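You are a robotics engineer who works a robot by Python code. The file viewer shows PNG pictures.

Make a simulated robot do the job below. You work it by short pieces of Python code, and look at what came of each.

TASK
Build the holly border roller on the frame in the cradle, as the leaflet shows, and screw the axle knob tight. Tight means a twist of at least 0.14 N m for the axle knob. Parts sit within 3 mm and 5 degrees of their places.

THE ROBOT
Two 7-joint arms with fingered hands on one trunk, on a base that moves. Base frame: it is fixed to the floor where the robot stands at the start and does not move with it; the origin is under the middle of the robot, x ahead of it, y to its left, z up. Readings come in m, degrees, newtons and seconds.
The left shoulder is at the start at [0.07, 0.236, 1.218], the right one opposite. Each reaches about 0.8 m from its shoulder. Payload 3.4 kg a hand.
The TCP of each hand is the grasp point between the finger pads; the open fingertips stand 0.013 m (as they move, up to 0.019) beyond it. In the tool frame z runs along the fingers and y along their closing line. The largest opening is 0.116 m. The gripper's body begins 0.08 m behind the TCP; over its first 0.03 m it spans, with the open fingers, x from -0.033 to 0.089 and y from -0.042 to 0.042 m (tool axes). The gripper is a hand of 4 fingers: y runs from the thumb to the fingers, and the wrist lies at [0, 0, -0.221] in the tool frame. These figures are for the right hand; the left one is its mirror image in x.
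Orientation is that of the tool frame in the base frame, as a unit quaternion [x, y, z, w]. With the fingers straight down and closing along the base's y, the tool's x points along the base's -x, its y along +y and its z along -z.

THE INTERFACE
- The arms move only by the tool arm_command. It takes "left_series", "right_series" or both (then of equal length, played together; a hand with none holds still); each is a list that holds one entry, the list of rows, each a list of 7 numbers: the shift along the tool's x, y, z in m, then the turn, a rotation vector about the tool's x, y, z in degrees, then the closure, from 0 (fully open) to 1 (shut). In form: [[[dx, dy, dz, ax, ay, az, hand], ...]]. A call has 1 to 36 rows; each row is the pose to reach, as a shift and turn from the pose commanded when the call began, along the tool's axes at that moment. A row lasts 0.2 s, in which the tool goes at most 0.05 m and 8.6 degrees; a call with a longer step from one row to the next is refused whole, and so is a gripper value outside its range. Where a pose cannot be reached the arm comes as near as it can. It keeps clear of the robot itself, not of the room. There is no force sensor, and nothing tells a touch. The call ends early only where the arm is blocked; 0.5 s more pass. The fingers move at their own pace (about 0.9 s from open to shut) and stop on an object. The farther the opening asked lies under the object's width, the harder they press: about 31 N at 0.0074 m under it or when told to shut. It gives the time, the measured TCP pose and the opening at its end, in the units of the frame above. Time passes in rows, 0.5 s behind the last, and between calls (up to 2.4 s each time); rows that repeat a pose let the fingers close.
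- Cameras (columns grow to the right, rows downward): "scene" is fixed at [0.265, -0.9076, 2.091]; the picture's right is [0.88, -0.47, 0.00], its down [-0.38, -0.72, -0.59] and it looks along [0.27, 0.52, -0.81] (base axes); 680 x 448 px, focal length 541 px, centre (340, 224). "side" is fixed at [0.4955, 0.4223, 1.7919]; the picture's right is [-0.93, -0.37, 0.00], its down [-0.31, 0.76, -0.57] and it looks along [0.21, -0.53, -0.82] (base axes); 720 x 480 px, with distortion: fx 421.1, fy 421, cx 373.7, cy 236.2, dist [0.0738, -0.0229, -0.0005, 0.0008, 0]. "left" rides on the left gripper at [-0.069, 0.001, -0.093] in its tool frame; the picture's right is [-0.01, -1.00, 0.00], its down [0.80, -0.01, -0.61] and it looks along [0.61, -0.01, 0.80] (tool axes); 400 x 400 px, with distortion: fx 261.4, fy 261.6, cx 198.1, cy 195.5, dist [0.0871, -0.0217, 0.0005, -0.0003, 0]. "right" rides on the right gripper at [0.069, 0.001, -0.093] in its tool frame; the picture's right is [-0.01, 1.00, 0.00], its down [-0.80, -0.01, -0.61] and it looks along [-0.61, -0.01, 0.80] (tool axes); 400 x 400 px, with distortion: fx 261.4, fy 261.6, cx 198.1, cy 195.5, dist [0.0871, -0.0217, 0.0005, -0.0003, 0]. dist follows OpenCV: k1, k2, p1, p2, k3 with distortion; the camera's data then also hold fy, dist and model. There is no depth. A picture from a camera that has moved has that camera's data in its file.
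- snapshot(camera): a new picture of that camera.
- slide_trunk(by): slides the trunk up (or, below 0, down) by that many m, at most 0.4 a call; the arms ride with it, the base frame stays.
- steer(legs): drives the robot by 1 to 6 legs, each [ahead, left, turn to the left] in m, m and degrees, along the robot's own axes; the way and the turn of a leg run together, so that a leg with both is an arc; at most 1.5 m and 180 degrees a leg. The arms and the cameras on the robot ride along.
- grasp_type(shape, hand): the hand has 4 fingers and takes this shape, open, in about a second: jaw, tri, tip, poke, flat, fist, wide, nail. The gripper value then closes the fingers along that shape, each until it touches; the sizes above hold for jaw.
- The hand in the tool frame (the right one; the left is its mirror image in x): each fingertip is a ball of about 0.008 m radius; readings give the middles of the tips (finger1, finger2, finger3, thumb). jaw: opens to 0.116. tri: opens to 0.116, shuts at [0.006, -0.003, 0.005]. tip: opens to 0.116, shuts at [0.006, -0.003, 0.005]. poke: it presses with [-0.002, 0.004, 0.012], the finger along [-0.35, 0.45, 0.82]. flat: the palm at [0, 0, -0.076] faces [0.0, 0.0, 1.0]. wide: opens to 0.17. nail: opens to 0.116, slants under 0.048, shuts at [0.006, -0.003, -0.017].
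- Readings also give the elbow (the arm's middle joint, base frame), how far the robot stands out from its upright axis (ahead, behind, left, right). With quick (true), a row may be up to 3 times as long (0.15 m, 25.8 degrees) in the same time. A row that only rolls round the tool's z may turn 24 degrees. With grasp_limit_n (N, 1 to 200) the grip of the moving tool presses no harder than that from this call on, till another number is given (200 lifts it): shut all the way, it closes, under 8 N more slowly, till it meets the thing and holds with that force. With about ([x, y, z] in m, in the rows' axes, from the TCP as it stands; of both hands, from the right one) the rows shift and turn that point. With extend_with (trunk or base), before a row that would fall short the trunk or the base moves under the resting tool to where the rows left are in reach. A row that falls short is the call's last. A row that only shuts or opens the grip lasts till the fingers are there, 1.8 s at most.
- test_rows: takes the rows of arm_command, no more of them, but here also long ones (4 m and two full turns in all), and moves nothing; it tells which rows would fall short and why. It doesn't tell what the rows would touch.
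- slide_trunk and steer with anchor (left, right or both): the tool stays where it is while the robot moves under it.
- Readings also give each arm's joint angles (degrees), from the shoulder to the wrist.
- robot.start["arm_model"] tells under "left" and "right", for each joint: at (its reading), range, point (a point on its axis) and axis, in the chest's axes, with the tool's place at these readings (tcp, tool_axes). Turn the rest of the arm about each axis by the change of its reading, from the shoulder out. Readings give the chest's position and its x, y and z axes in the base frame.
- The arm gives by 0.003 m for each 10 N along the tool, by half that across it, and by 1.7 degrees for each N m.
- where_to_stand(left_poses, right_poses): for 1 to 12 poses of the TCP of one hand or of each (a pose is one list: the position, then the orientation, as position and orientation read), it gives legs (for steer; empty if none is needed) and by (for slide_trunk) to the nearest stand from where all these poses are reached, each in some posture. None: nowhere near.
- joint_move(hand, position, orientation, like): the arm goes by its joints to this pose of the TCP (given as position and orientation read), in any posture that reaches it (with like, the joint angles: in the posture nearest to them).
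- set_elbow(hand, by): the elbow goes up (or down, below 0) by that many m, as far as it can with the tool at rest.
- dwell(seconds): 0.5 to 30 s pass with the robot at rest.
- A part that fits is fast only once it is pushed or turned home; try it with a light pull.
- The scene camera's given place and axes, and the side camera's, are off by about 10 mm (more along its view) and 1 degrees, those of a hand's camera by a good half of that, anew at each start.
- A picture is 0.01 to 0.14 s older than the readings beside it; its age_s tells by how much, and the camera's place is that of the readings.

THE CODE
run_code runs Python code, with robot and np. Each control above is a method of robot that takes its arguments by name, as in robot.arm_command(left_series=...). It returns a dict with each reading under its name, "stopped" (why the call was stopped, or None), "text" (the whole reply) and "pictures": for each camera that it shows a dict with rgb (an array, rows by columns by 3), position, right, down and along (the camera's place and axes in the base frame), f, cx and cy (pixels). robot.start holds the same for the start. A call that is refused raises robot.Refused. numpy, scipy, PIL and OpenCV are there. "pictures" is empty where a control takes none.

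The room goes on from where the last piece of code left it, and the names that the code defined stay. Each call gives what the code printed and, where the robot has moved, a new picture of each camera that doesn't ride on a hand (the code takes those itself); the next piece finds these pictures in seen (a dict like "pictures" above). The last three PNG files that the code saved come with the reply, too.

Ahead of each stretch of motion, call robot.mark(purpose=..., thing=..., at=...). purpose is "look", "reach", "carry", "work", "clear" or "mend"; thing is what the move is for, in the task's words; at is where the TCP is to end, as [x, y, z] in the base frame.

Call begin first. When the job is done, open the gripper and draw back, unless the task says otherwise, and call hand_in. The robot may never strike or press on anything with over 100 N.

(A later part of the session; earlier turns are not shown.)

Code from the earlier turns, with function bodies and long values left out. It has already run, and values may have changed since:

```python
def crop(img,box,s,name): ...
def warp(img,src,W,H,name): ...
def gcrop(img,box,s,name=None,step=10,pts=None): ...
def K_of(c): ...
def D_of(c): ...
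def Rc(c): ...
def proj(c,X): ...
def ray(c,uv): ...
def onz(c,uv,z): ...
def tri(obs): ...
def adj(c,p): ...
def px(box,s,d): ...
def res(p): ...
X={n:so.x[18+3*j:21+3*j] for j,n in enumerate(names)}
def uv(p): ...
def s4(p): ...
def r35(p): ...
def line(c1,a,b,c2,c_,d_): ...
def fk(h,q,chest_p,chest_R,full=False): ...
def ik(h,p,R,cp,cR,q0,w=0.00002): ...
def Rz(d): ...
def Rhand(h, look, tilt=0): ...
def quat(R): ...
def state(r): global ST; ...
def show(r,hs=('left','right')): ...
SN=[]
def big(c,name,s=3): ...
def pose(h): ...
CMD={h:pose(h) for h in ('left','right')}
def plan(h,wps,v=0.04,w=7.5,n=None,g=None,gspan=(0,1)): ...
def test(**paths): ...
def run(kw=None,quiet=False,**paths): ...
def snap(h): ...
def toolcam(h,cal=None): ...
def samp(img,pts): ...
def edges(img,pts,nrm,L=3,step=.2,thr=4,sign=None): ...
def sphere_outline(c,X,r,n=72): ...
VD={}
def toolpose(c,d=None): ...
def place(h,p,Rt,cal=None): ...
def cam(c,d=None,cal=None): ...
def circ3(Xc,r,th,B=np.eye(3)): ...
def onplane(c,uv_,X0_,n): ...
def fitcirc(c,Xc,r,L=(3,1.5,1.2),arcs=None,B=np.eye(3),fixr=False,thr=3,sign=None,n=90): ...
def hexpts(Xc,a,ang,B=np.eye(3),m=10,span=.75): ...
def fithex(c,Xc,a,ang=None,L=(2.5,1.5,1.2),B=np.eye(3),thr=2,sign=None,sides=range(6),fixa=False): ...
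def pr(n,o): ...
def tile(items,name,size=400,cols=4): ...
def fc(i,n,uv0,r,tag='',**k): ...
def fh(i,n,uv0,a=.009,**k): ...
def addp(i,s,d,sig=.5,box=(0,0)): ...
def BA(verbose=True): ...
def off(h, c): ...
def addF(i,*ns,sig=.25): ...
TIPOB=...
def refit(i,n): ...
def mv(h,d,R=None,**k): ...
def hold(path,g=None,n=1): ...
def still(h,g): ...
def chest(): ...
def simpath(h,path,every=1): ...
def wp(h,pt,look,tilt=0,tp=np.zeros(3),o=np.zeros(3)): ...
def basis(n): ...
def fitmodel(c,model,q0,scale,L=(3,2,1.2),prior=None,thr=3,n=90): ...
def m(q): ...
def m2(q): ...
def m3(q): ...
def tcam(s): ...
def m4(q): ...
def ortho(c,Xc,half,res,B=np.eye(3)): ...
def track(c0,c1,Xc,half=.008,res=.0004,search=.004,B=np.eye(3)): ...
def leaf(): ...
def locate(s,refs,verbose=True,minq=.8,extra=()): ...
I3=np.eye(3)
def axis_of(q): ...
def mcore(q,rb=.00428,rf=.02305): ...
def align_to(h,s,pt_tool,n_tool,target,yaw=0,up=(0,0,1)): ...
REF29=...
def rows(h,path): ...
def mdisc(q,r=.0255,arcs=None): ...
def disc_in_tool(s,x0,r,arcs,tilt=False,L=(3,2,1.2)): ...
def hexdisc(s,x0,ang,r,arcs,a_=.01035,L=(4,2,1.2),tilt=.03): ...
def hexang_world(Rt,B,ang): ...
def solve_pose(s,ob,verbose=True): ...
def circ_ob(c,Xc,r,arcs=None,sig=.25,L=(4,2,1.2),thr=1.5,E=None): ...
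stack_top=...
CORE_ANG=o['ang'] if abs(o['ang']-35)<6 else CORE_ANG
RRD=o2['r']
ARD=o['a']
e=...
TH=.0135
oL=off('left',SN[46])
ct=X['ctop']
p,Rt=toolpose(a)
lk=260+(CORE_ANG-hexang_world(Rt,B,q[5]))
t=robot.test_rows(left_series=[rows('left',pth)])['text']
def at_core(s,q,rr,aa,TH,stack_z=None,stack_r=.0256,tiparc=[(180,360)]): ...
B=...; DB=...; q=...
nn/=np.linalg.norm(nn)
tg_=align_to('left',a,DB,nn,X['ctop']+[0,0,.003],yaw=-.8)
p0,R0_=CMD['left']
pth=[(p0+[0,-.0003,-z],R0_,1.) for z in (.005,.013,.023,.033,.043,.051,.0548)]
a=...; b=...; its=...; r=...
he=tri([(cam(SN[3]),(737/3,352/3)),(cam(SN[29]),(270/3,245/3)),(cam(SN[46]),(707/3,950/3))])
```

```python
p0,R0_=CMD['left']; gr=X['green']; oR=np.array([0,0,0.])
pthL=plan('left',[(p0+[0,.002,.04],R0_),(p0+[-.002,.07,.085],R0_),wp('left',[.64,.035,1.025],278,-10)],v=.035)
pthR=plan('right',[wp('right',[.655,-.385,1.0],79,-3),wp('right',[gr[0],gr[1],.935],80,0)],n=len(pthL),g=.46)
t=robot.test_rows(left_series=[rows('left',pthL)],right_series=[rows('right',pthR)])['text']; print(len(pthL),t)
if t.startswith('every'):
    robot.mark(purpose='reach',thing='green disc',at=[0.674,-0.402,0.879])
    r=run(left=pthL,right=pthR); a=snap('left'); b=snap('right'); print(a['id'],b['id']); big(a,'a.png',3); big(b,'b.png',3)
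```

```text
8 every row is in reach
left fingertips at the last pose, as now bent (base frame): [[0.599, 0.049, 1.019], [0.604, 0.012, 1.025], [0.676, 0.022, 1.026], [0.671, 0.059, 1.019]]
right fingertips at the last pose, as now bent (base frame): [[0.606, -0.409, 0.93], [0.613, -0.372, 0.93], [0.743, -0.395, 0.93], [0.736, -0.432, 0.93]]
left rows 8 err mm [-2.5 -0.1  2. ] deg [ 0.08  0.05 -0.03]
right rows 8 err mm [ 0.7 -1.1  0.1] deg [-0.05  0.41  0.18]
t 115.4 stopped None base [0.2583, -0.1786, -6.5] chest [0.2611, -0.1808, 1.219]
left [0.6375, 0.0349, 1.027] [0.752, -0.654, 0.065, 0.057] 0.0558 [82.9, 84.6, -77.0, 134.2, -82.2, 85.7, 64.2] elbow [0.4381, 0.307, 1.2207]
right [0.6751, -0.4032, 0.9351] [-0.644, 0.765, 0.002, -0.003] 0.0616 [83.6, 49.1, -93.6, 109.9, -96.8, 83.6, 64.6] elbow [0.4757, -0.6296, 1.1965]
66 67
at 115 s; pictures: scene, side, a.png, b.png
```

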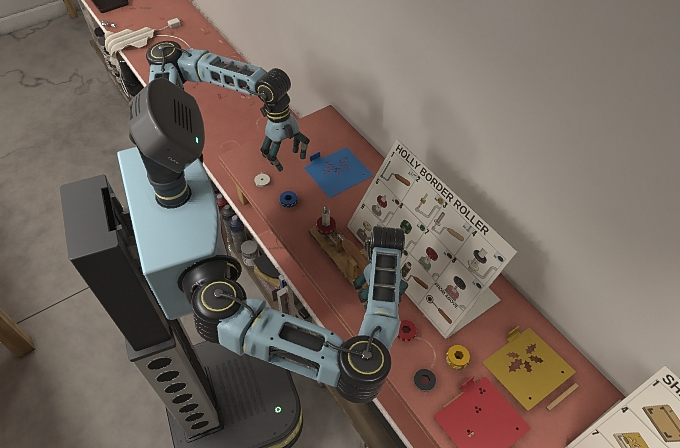

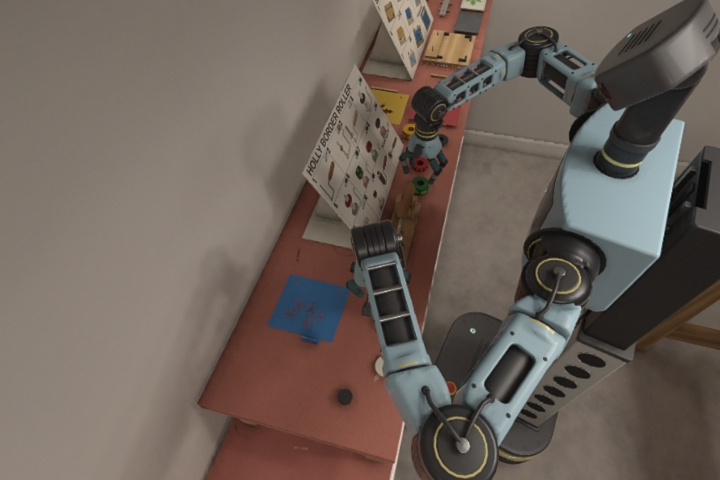

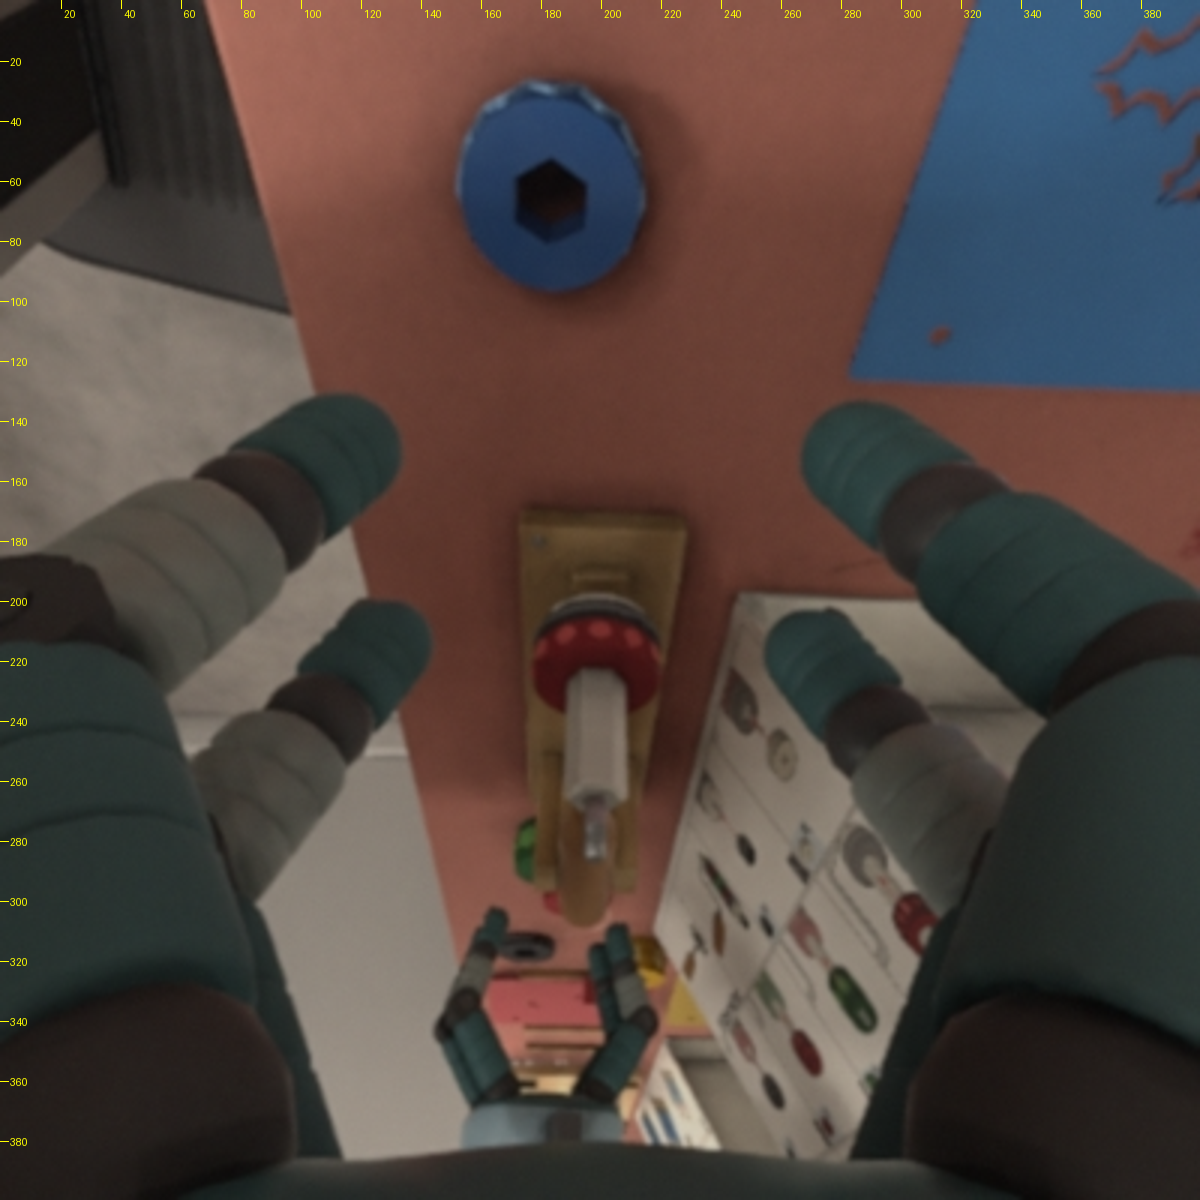

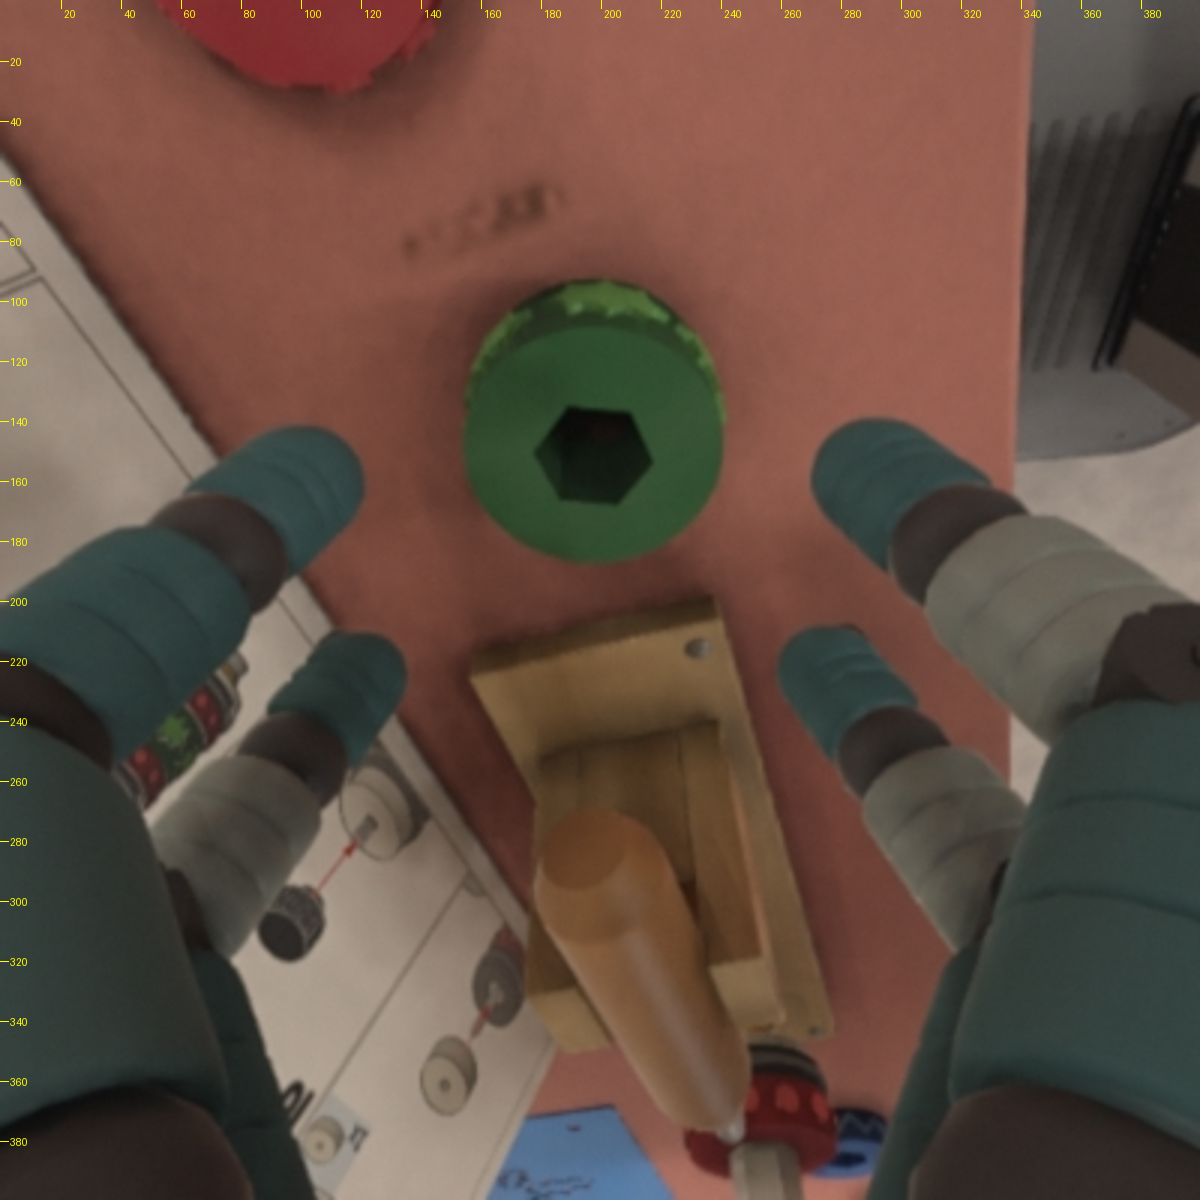

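```python
its=[]
fh(67,'green',(197.5,151.5),.0103,ang=14); fc(67,'green',(197.5,151.5),.0256,'_o',arcs=[(195,345)]); fc(67,'s2',(232.3,215.7),.0037,L=(1.5,1),thr=1.5)
fh(66,'blue',(183.5,66.5),.0103,ang=5); fc(66,'s1',(179.5,179.5),.0037,L=(1.5,1),thr=1.2)
tile(its,'b.png',300,5)
addF(67,'green','s2'); addp(67,3,dict(s1=(814,1030),sh1=(574,1128),sc3=(612,1105)),.5); addF(66,'blue'); addF(66,'s1',sig=.4); addp(66,3,dict(sc3=(849,378),sh1=(940,336),lf1=(738,592)),.5)
TIPOB+=[('right',SN[67]['tips'][0],(290.5,158.5)),('right',SN[67]['tips'][1],(275.5,223.5)),('right',SN[67]['tips'][2],(119,226)),('right',SN[67]['tips'][3],(101,161))]
BA(False)
for n in('green','redR','blackR','tip','cap','knob'): print(n,X[n])
c=cam(SN[67]); o=fithex(c,X['green'],.0103,14); pr('hex',o); o2=fitcirc(c,o['X'],.0256,arcs=[(195,345)]); RGR=o2['r']; AGR=o['a']; print(RGR,AGR)
oR=off('right',SN[67]); print(oR)
r=run(right=plan('right',[wp('right',np.r_[o['X'][:2],.8785],80,0,o=oR)],v=.018)); b=snap('right')
q,e,B=hexdisc(b,[0,0,-.008],(o['ang']-80+90*0)%60,RGR,[(195,345)],a_=AGR,L=(6,3,1.5,1.2))
tile([(b,(198,195),100,e)],'a.png',900)
```

```text
(67, 'green') {'X': array([ 0.6742, -0.401 ,  0.8867]), 'a': np.float64(0.0103), 'ang': np.float64(13.545), 'uv': array([197.4829, 152.1587]), 'rms': np.float64(0.0599), 'n': np.int64(60), 'cost': np.float64(0.2591)}
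(67, 'green_o') {'X': array([ 0.6742, -0.4009,  0.8867]), 'r': np.float64(0.0254), 'uv': array([197.4619, 152.3082]), 'rms': np.float64(0.0863), 'n': np.int64(37)}
(67, 's2') {'X': array([ 0.6593, -0.3323,  0.8709]), 'r': np.float64(0.0034), 'uv': array([231.9269, 215.7057]), 'rms': np.float64(0.1035), 'n': np.int64(85)}
(66, 'blue') {'X': array([0.6239, 0.0252, 0.8727]), 'a': np.float64(0.0101), 'ang': np.float64(4.2493), 'uv': array([183.0933,  67.3922]), 'rms': np.float64(0.0626), 'n': np.int64(60), 'cost': np.float64(0.4976)}
(66, 's1') {'X': array([ 0.6334, -0.1107,  0.8709]), 'r': np.float64(0.0036), 'uv': array([179.1728, 180.0626]), 'rms': np.float64(0.1209), 'n': np.int64(87)}
cost 47.86803900325653 237
left [ 0.21 -1.03 -3.4 ] [-0.22 -0.15 -0.45] sd [0.38 0.38 0.48] [0.09 0.08 0.08]
right [ 1.1  -4.83 -0.33] [-0.28 -0.03  0.37] sd [0.57 0.6  0.7 ] [0.08 0.09 0.09]
green [ 0.6739 -0.402   0.8873]
redR [ 0.7031 -0.4928  0.8724]
blackR [ 0.6751 -0.6198  0.8679]
tip [ 0.6645 -0.1394  0.9936]
cap [0.5867 0.1307 0.8684]
knob [0.6437 0.2231 0.8749]
hex {'X': array([ 0.6739, -0.402 ,  0.8873]), 'a': np.float64(0.0102), 'ang': np.float64(13.554), 'uv': array([197.483 , 152.1596]), 'rms': np.float64(0.058), 'n': np.int64(60), 'cost': np.float64(0.2524)}
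0.025241808773550083 0.010243986410977094
[ 0.0003 -0.0012  0.0001]
right rows 5 err mm [-0.  -0.6 -0.2] deg [-0.05  0.41  0.18]
t 116.9 stopped None base [0.2583, -0.1786, -6.5] chest [0.2611, -0.1807, 1.219]
right [0.6736, -0.4014, 0.8782] [-0.644, 0.765, 0.002, -0.003] 0.0616 [77.8, 47.2, -96.7, 106.7, -102.6, 77.7, 64.6] elbow [0.4763, -0.6268, 1.175]
disc in tool [ 0.0009 -0.0006 -0.0092] tilt [0.19 0.06] hex 53.2 rms 0.07 95
at 117 s; pictures: scene, side, b.png, a.png
```

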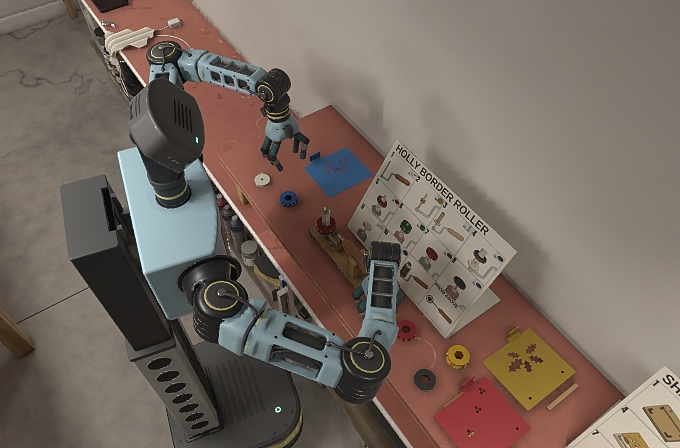

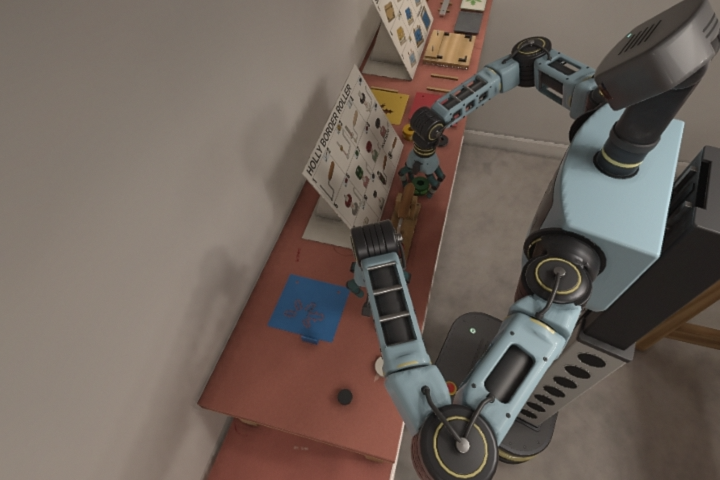

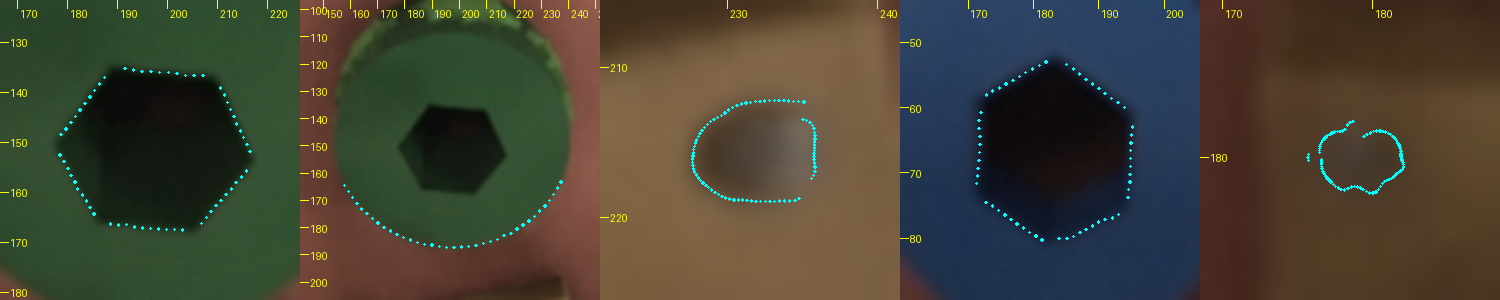

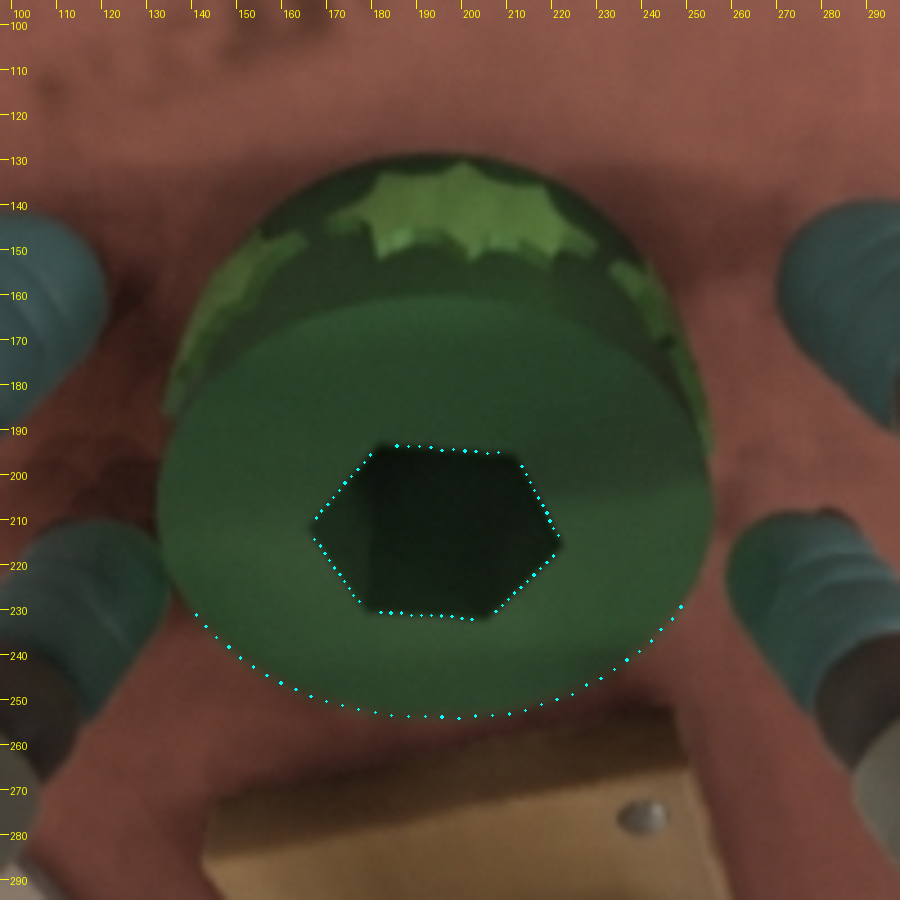

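```python
r=run(right=still('right',1.)*9,kw=dict(grasp_limit_n=7.5)); print(r['right_fingertips']); b=snap('right')
q,e,B=hexdisc(b,q[:3],q[5],RGR,[(230,310)],a_=AGR); tile([(b,(198,195),100,e)],'c.png',600)
TH=.0278; DB=q[:3]-B[:,2]*TH; ct=X['ctop']; oR=np.array([.0005,0,0])
p,Rt=toolpose(b); lk=80+(CORE_ANG-hexang_world(Rt,B,q[5])); print(lk)
p0,R0_=CMD['right']
pth=[(p0+[0,0,.003],R0_,1.)]
pth+=plan('right',[(p0+[-.001,-.001,.065],R0_),wp('right',[.668,-.37,.985],86,0,DB,oR),wp('right',[.664,-.26,1.018],96,0,DB,oR),wp('right',[ct[0],ct[1]-.02,1.018],lk,0,DB,oR),wp('right',[ct[0],ct[1],1.008],lk,0,DB,oR)],v=.036)
pth+=[wp('right',[ct[0],ct[1],z],lk,0,DB,oR)+(1.,) for z in (1.0,.989,.981,.9765)]
full=pth+[wp('right',[ct[0],ct[1],z],lk,0,DB,oR)+(1.,) for z in (.95,.919)]
t=robot.test_rows(right_series=[rows('right',full)])['text']; print(len(pth),t); simpath('right',full,4)
print(np.array([p_+R_@DB for p_,R_,g in pth]).round(3))
```

```text
right rows 9 err mm [-0.1 -0.7 -0.5] deg [-0.05  0.41  0.18]
t 119.7 stopped None base [0.2583, -0.1786, -6.5] chest [0.2611, -0.1808, 1.219]
right [0.6735, -0.4015, 0.8779] [-0.644, 0.765, 0.002, -0.003] 0.0372 [77.8, 47.3, -96.7, 106.8, -102.6, 77.6, 64.6] elbow [0.4809, -0.6253, 1.1729]
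[[0.0192, 0.0271, 0.0038], [-0.0195, 0.0271, 0.0038], [-0.0187, -0.0254, 0.0029], [0.0187, -0.0254, 0.004]]
disc in tool [ 0.0003  0.0007 -0.0098] tilt [0.08 0.09] hex 51.9 rms 0.08 76
102.98590667249077
17 every row is in reach
right fingertips at the last pose, as now bent (base frame): [[0.642, -0.163, 0.933], [0.634, -0.126, 0.933], [0.685, -0.115, 0.933], [0.693, -0.152, 0.933]]
0 [  78.   47.  -97.  107. -102.   78.   65.] 0.0 elbow [ 0.48  -0.626  1.173] wrist [ 0.674 -0.401  1.103]
4 [ 86.  47. -86. 112. -92.  92.  64.] 0.0 elbow [ 0.488 -0.624  1.207] wrist [ 0.669 -0.379  1.215]
8 [ 90.  24. -83. 104. -89.  97.  67.] 0.0 elbow [ 0.551 -0.536  1.222] wrist [ 0.664 -0.255  1.257]
12 [ 91.   1. -86.  86. -90.  94.  65.] 0.0 elbow [ 0.576 -0.43   1.224] wrist [ 0.664 -0.139  1.247]
16 [ 89.   1. -89.  86. -92.  91.  65.] 0.0 elbow [ 0.576 -0.431  1.213] wrist [ 0.664 -0.139  1.216]
18 [ 85.   1. -95.  85. -95.  84.  65.] 0.0 elbow [ 0.574 -0.428  1.192] wrist [ 0.664 -0.139  1.158]
[[ 0.673 -0.401  0.863]
 [ 0.673 -0.402  0.878]
 [ 0.672 -0.402  0.912]
 [ 0.671 -0.398  0.945]
 [ 0.668 -0.379  0.976]
 [ 0.667 -0.356  0.993]
 [ 0.665 -0.325  1.006]
 [ 0.664 -0.29   1.015]
 [ 0.664 -0.255  1.018]
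 [ 0.664 -0.221  1.018]
 [ 0.664 -0.187  1.018]
 [ 0.664 -0.154  1.017]
 [ 0.664 -0.139  1.008]
 [ 0.664 -0.139  1.   ]
 [ 0.664 -0.139  0.989]
 [ 0.664 -0.139  0.981]
 [ 0.664 -0.139  0.976]]
at 120 s; pictures: scene, side, c.png
```

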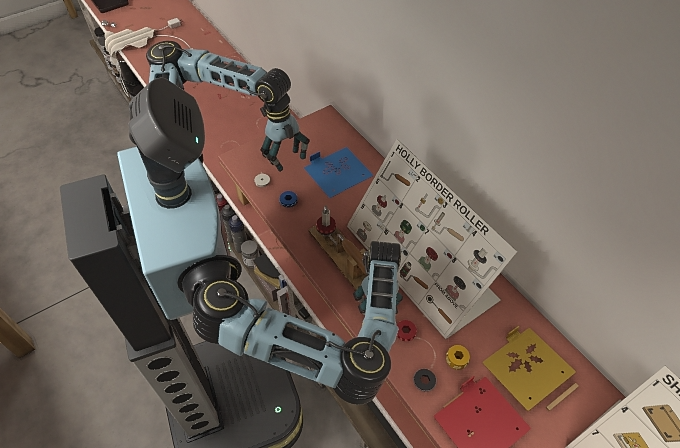

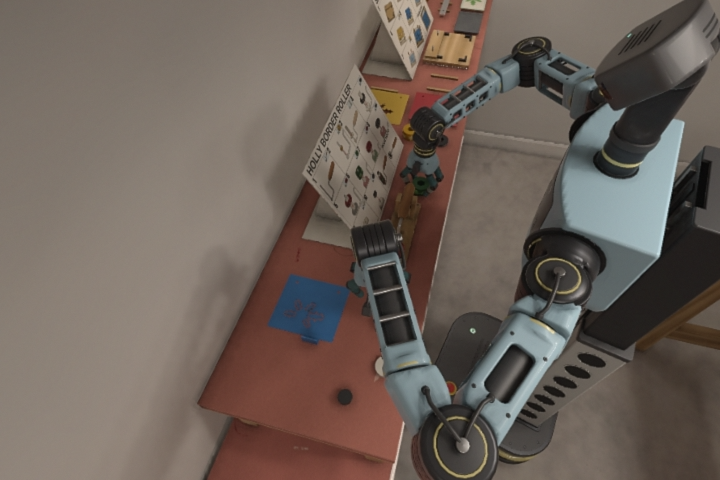

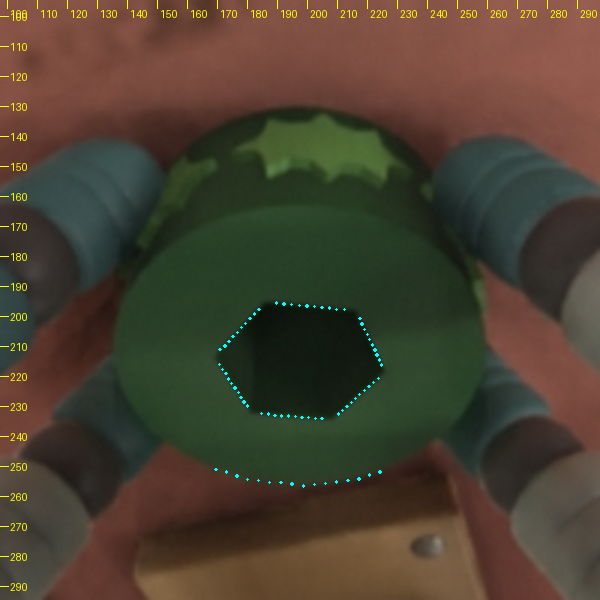

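```python
robot.mark(purpose='carry',thing='green disc',at=[0.664,-0.139,0.937])
r=run(right=pth); print(r['right_fingertips']); a=snap('left'); b=snap('right'); print(a['id'],b['id']); big(b,'a.png',3); tile([(a,(198,255),60,None)],'b.png',900)
```

```text
right rows 17 err mm [ 0.2 -0.1  0.1] deg [-0.16 -0.02  0.09]
t 123.5 stopped None base [0.2583, -0.1786, -6.5] chest [0.2605, -0.1797, 1.2199]
right [0.6646, -0.139, 0.9946] [0.783, -0.622, 0.001, 0.001] 0.0369 [90.6, 1.2, -90.9, 86.6, -89.4, 89.1, 65.9] elbow [0.5755, -0.4297, 1.2199]
[[0.0192, 0.0271, 0.0038], [-0.0185, 0.0267, 0.0029], [-0.0187, -0.0254, 0.0029], [0.0187, -0.0254, 0.004]]
70 71
at 124 s; pictures: scene, side, a.png, b.png
```

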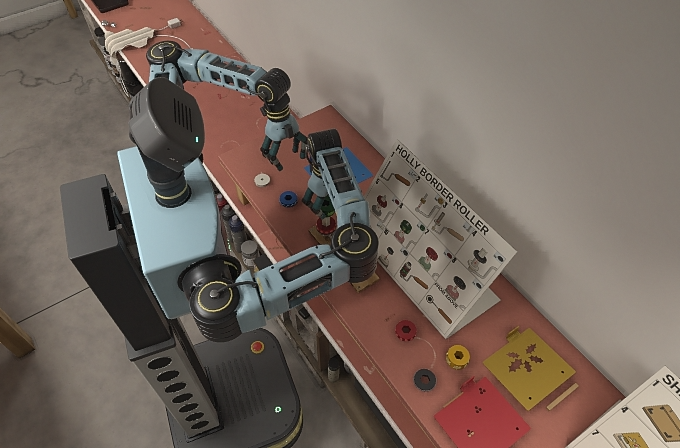

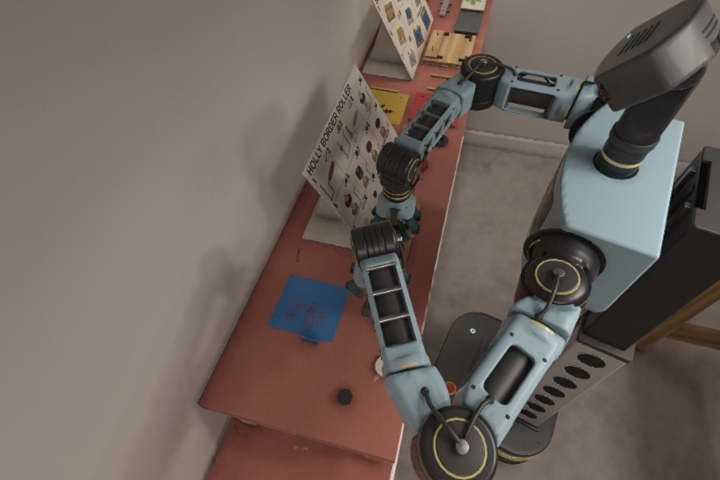

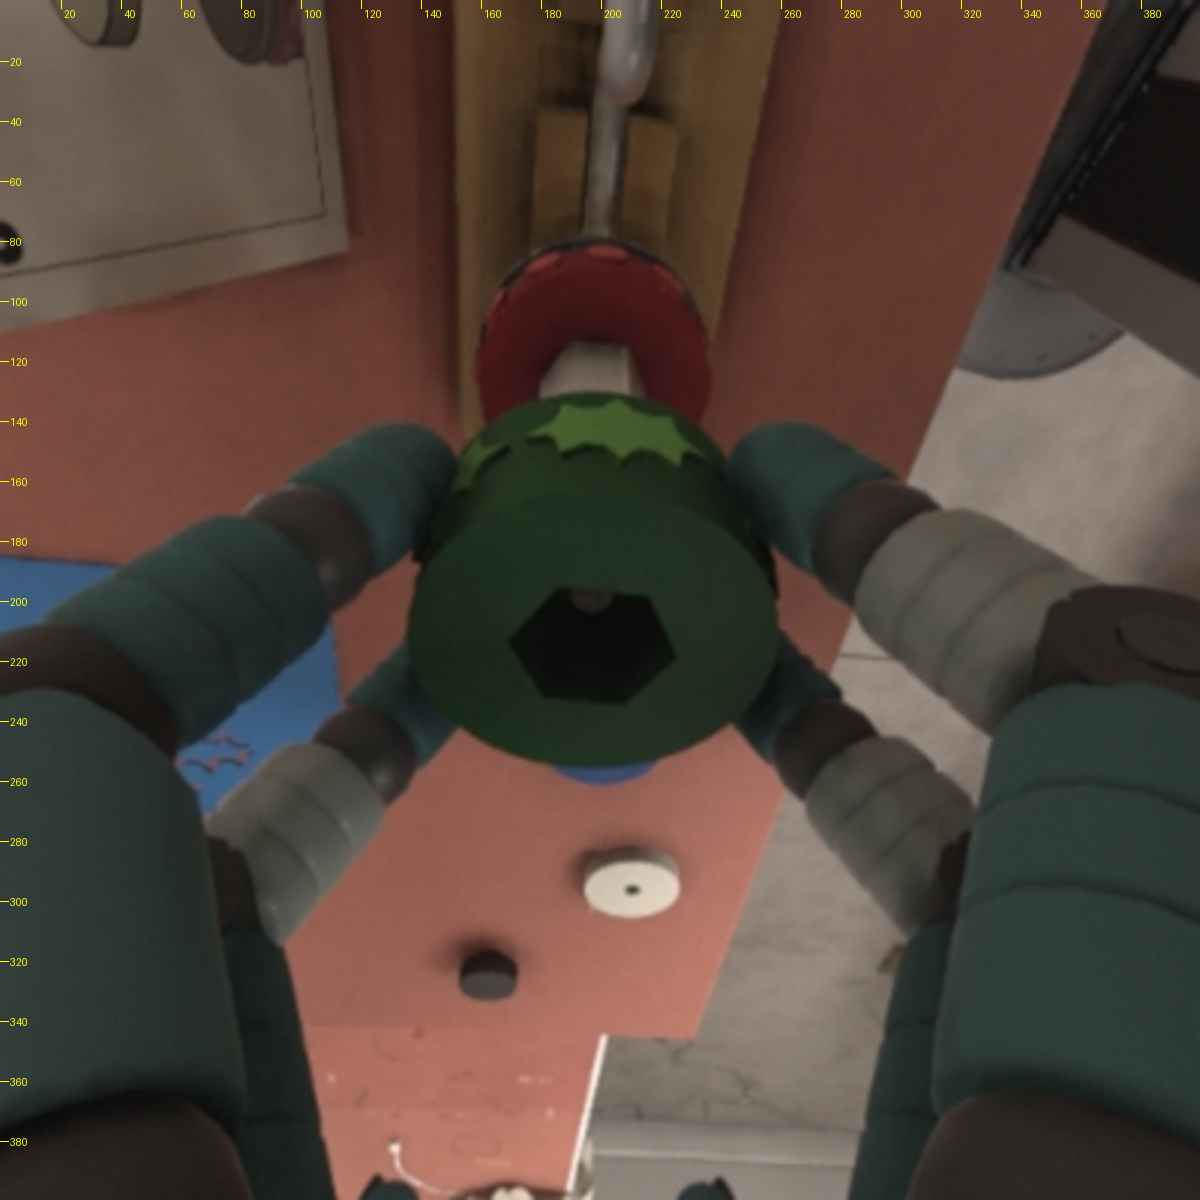

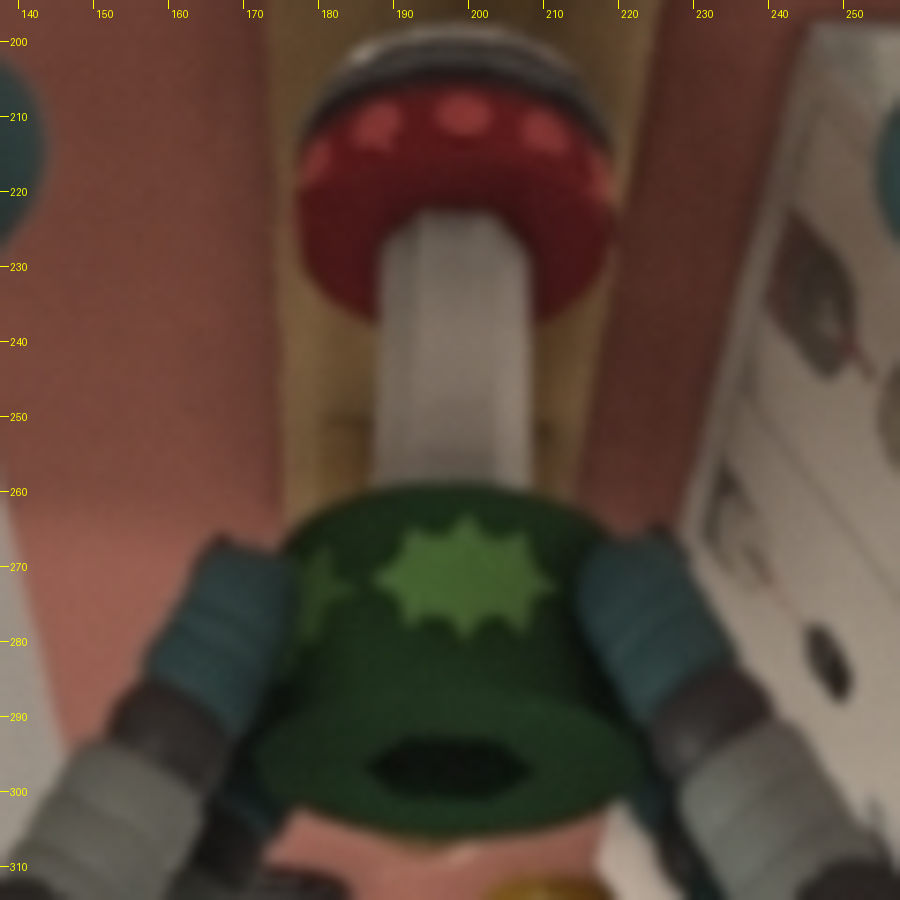

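```python
X['ctop']=np.array([.6644,-.1394,.9725])
def at_core_R(s,q,rr,aa,TH,stack_z,tipsig=.5):
    VD[s['id']]=np.zeros(6); c=cam(s); E=[]
    ob=[circ_ob(c,X['tip'],.0031,[(200,340)],tipsig,E=E,L=(3,1.5,1.2)),circ_ob(c,X['cap'],.0232,[(160,20)],E=E)]
    o=fithex(c,np.r_[X['ctop'][:2],stack_z],.0101,CORE_ANG,sides=[3,4,5],fixa=True); E.append(o['e']); print('  stack hex',o['X'],round(o['ang'],1),o['rms']); ob.append((np.r_[X['ctop'][:2],stack_z],o['uv'],.5))
    solve_pose(s,ob); q,e,B=hexdisc(s,q[:3],q[5],rr,[(230,310)],a_=aa); p,Rt=toolpose(s); DB=q[:3]-B[:,2]*TH
    print('disc bottom - core top',(p+Rt@DB-X['ctop'])*1e3,'hex',hexang_world(Rt,B,q[5]),'normal',Rt@B[:,2])
    c=cam(s); pts=np.vstack(E+[e,proj(c,X['lf1'])])
    return q,B,DB,pts
q,B,DB,pts=at_core_R(b,q,RGR,AGR,TH,.9193); tile([(b,(198,170),95,pts)],'a.png',1100)
c=cam(SN[66]); REF66=[(SN[66],X[n],hf,I3) for n,hf in [('s1',.006),('blue',.014),('sh1',.008),('sc3',.008),('lf1',.008),('k1',.01)]]
locate(a,REF66); c=cam(a); p,Rt=toolpose(b)
o=fitcirc(c,p+Rt@q[:3],RGR,arcs=[(195,345)],L=(2,1.2)); o3=fitcirc(cam(SN[66]),X['tip'],.0031,arcs=[(180,360)],L=(1.5,1))
lat=np.cross([0,0,1],ray(c,[(197,290)])[0]); lat/=np.linalg.norm(lat); print('left cam lateral',lat,(o['X']-X['ctop'])@lat*1e3,'tip seen',(o3['X']-X['tip'])@lat*1e3,'right cam says',(p+Rt@q[:3]-X['ctop'])@lat*1e3)
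```

```text
r 0.00299 rms 0.05 shift [-0.2  0.1  0. ]
  r 0.02313 rms 0.09 shift [ 0.2 -0.4  0. ]
  stack hex [ 0.6641 -0.1397  0.9193] 36.3 0.09006627474894846
pose fix [ 0.16  0.06 -0.03] [0.03 0.01 0.02] res [[0.05, -0.29], [0.09, 0.07], [-0.34, 0.28]]
disc in tool [ 0.0003  0.0005 -0.0099] tilt [0.25 0.43] hex 51.5 rms 0.07 76
disc bottom - core top [-0.0948  0.4925  4.2486] hex 34.54191179981096 normal [-0.0052  0.0083  1.    ]
locate 5 of 6 [-0.05  0.77  0.66] [ 0.01 -0.   -0.03] res [[0.1, 0.01], [-0.06, -0.02], [-0.07, 0.18], [-0.43, 0.02], [0.15, -0.11]]
left cam lateral [ 0.9898  0.1426 -0.    ] -0.47461642671957255 tip seen -2.905360745295498 right cam says -0.13279760026181134
at 124 s; pictures: a.png
```

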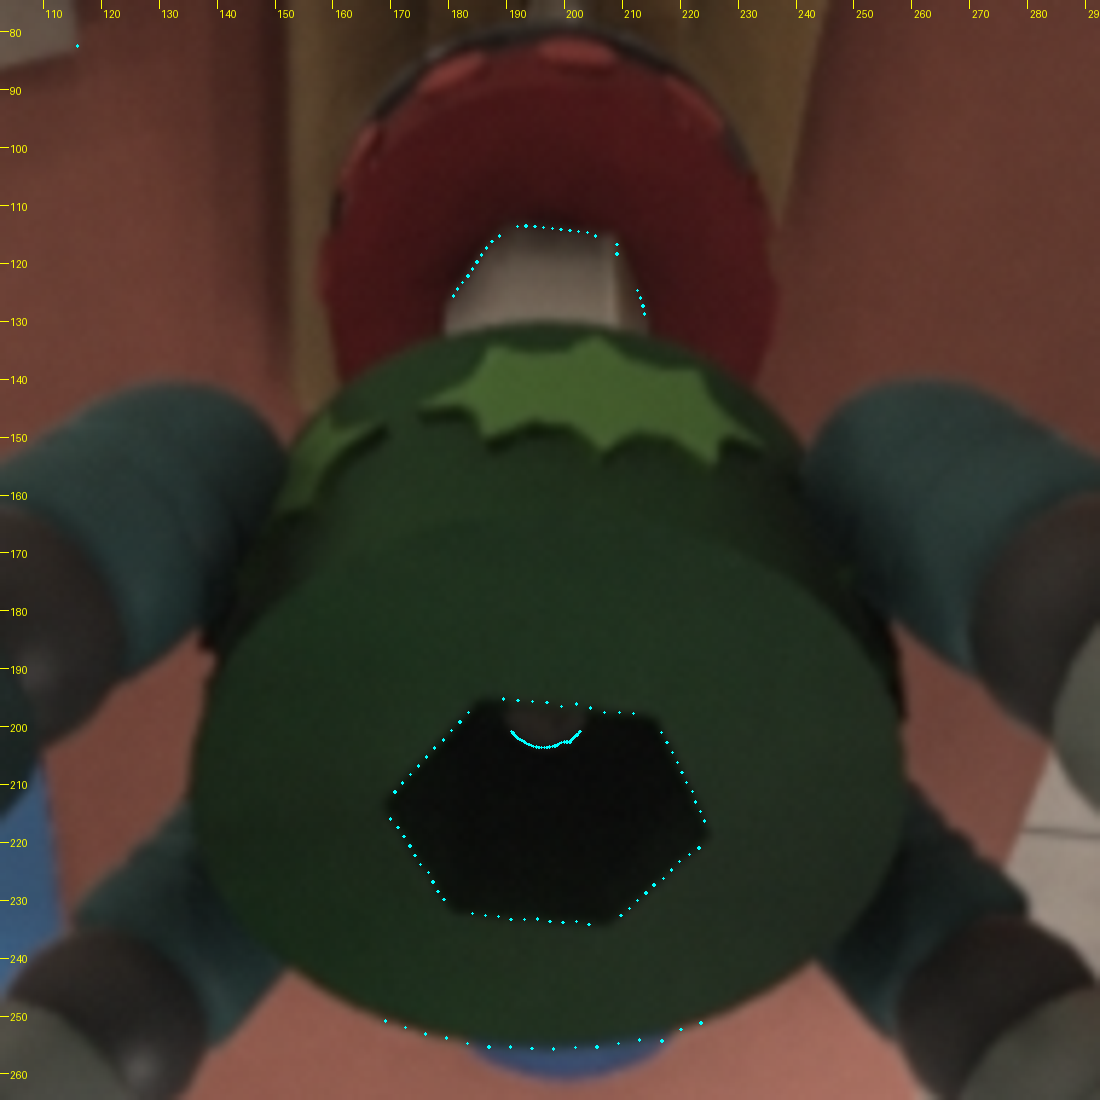

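```python
nn=(B[:,2]+[0,0,-1])/2; nn/=np.linalg.norm(nn)
tg_=align_to('right',b,DB,nn,X['ctop']+[.0001,0,.003],yaw=.6)
pth=[(tg_[0]+[0,0,-z],tg_[1],1.) for z in (0,.0015,.0035,.006,.009,.013)]
r=run(right=pth); print(r['right_fingertips']); a=snap('left'); b=snap('right')
tile([(b,(198,190),90,e),(a,(198,265),45,None)],'a.png',750)
```

```text
right rows 6 err mm [-0.   1.2 -0.1] deg [-0.04 -0.18 -0.03]
t 125.3 stopped None base [0.2583, -0.1786, -6.5] chest [0.2604, -0.1796, 1.2199]
right [0.6646, -0.1383, 0.9801] [0.786, -0.619, -0.001, -0.002] 0.0376 [89.3, 1.6, -92.2, 87.0, -90.8, 87.4, 65.4] elbow [0.5743, -0.4338, 1.2172]
[[0.0192, 0.0271, 0.0038], [-0.0188, 0.0272, 0.0047], [-0.0187, -0.0254, 0.0029], [0.0186, -0.026, 0.0041]]
at 125 s; pictures: scene, side, a.png
```

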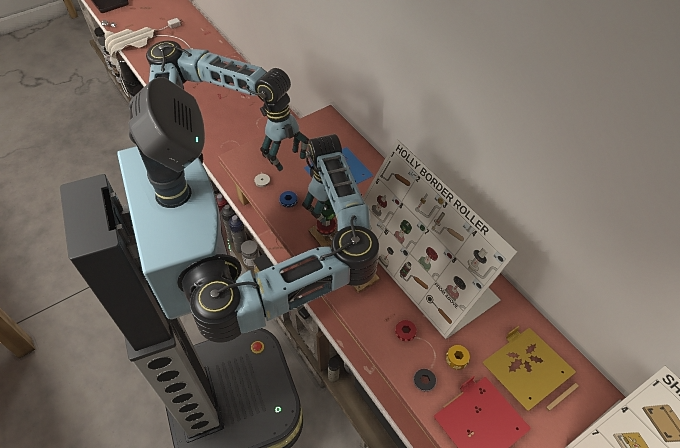

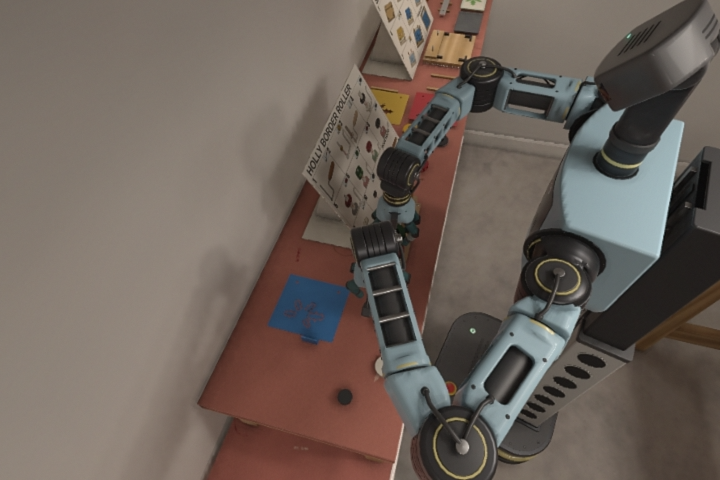

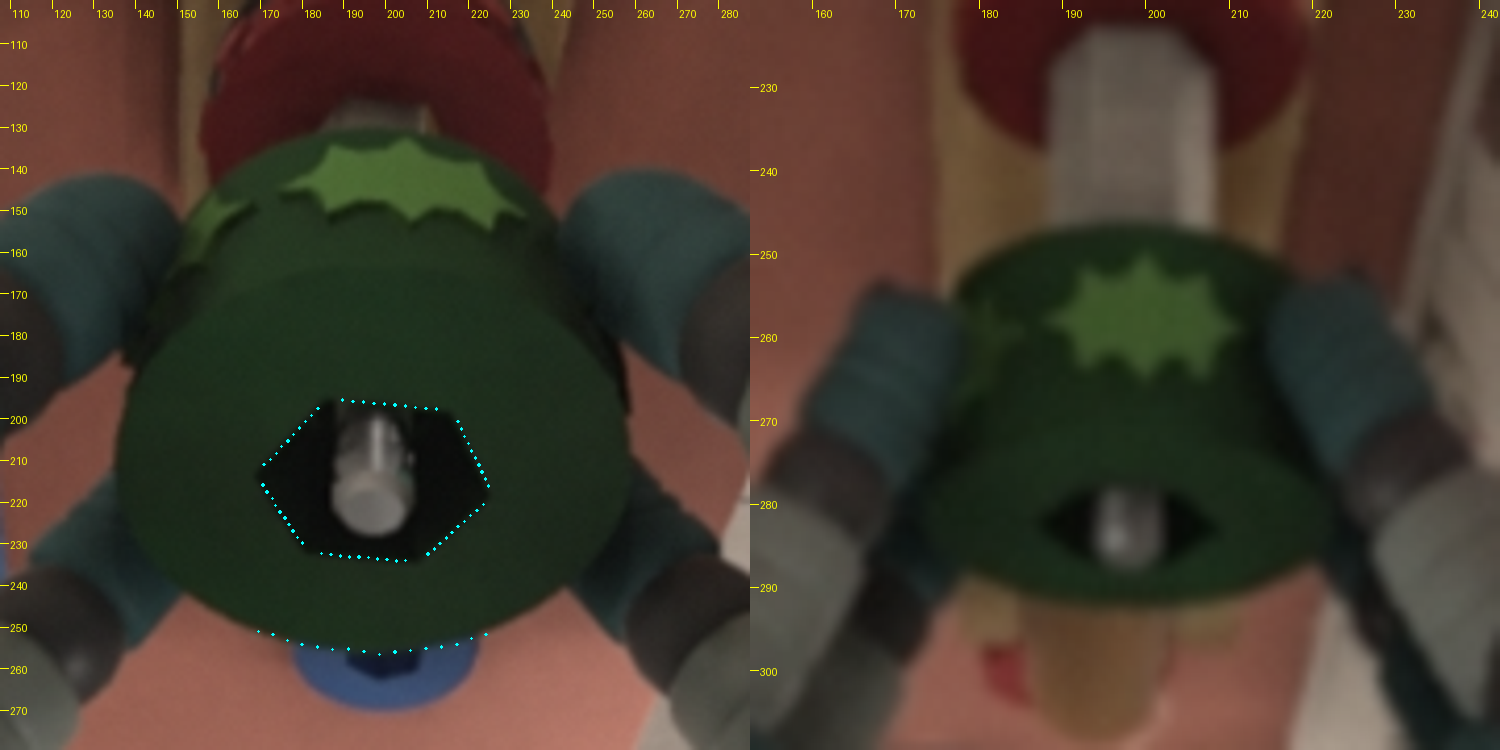

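```python
p0,R0_=CMD['right']
pth=[(p0+[0,0,-z],R0_,1.) for z in (.005,.013,.022,.031,.038,.0418,.0432)]
r=run(right=pth); a=snap('left'); b=snap('right')
robot.mark(purpose='clear',thing='green disc',at=[0.664,-0.139,0.937])
its=[(b,(198,200),110,e),(a,(198,245),55,None)]
if not r['stopped']:
    r=run(right=still('right',.5)); a=snap('left'); b=snap('right'); print(a['id'],b['id']); its+=[(b,(198,200),110,e),(a,(198,245),55,None)]
    o=fithex(cam(b),X['ctop'],.0085,35,sides=[3,4,5],L=(6,3,1.5)); pr('core',o)
    locate(a,REF66); q2,e2=stack_top(cam(a),.947,r=.0254)
tile(its,'a.png',650,2)
```

```text
right rows 7 err mm [0.3 0.7 1.8] deg [-0.04 -0.18 -0.03]
t 127.4 stopped None base [0.2583, -0.1786, -6.5] chest [0.2592, -0.1794, 1.2186]
right [0.6649, -0.1388, 0.9388] [0.786, -0.619, -0.001, -0.002] 0.0373 [85.6, 1.2, -95.8, 85.6, -94.1, 83.4, 64.9] elbow [0.5702, -0.43, 1.1954]
right rows 1 err mm [ 0.4 -0.5  0.1] deg [-0.22 -0.04 -0.03]
t 128.7 stopped None base [0.2583, -0.1786, -6.5] chest [0.2608, -0.1779, 1.2194]
right [0.665, -0.14, 0.9371] [0.786, -0.619, -0.001, 0.0] 0.0581 [85.5, 1.2, -95.9, 85.7, -94.1, 83.4, 64.9] elbow [0.5748, -0.433, 1.1954]
76 77
core {'X': array([ 0.6643, -0.1401,  0.9725]), 'a': np.float64(0.0082), 'ang': np.float64(35.4394), 'uv': array([197.3594, 267.0848]), 'rms': np.float64(0.1096), 'n': np.int64(27), 'cost': np.float64(3.7578)}
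locate 6 of 6 [-0.1   0.78  0.93] [ 0.01  0.01 -0.04] res [[-0.25, 0.14], [0.2, 0.02], [-0.05, -0.05], [-0.01, 0.13], [-0.32, -0.1], [0.13, -0.09]]
stack top [ 0.6643 -0.1394  0.9481] 0.11986100863727961
at 129 s; pictures: scene, side, a.png
```

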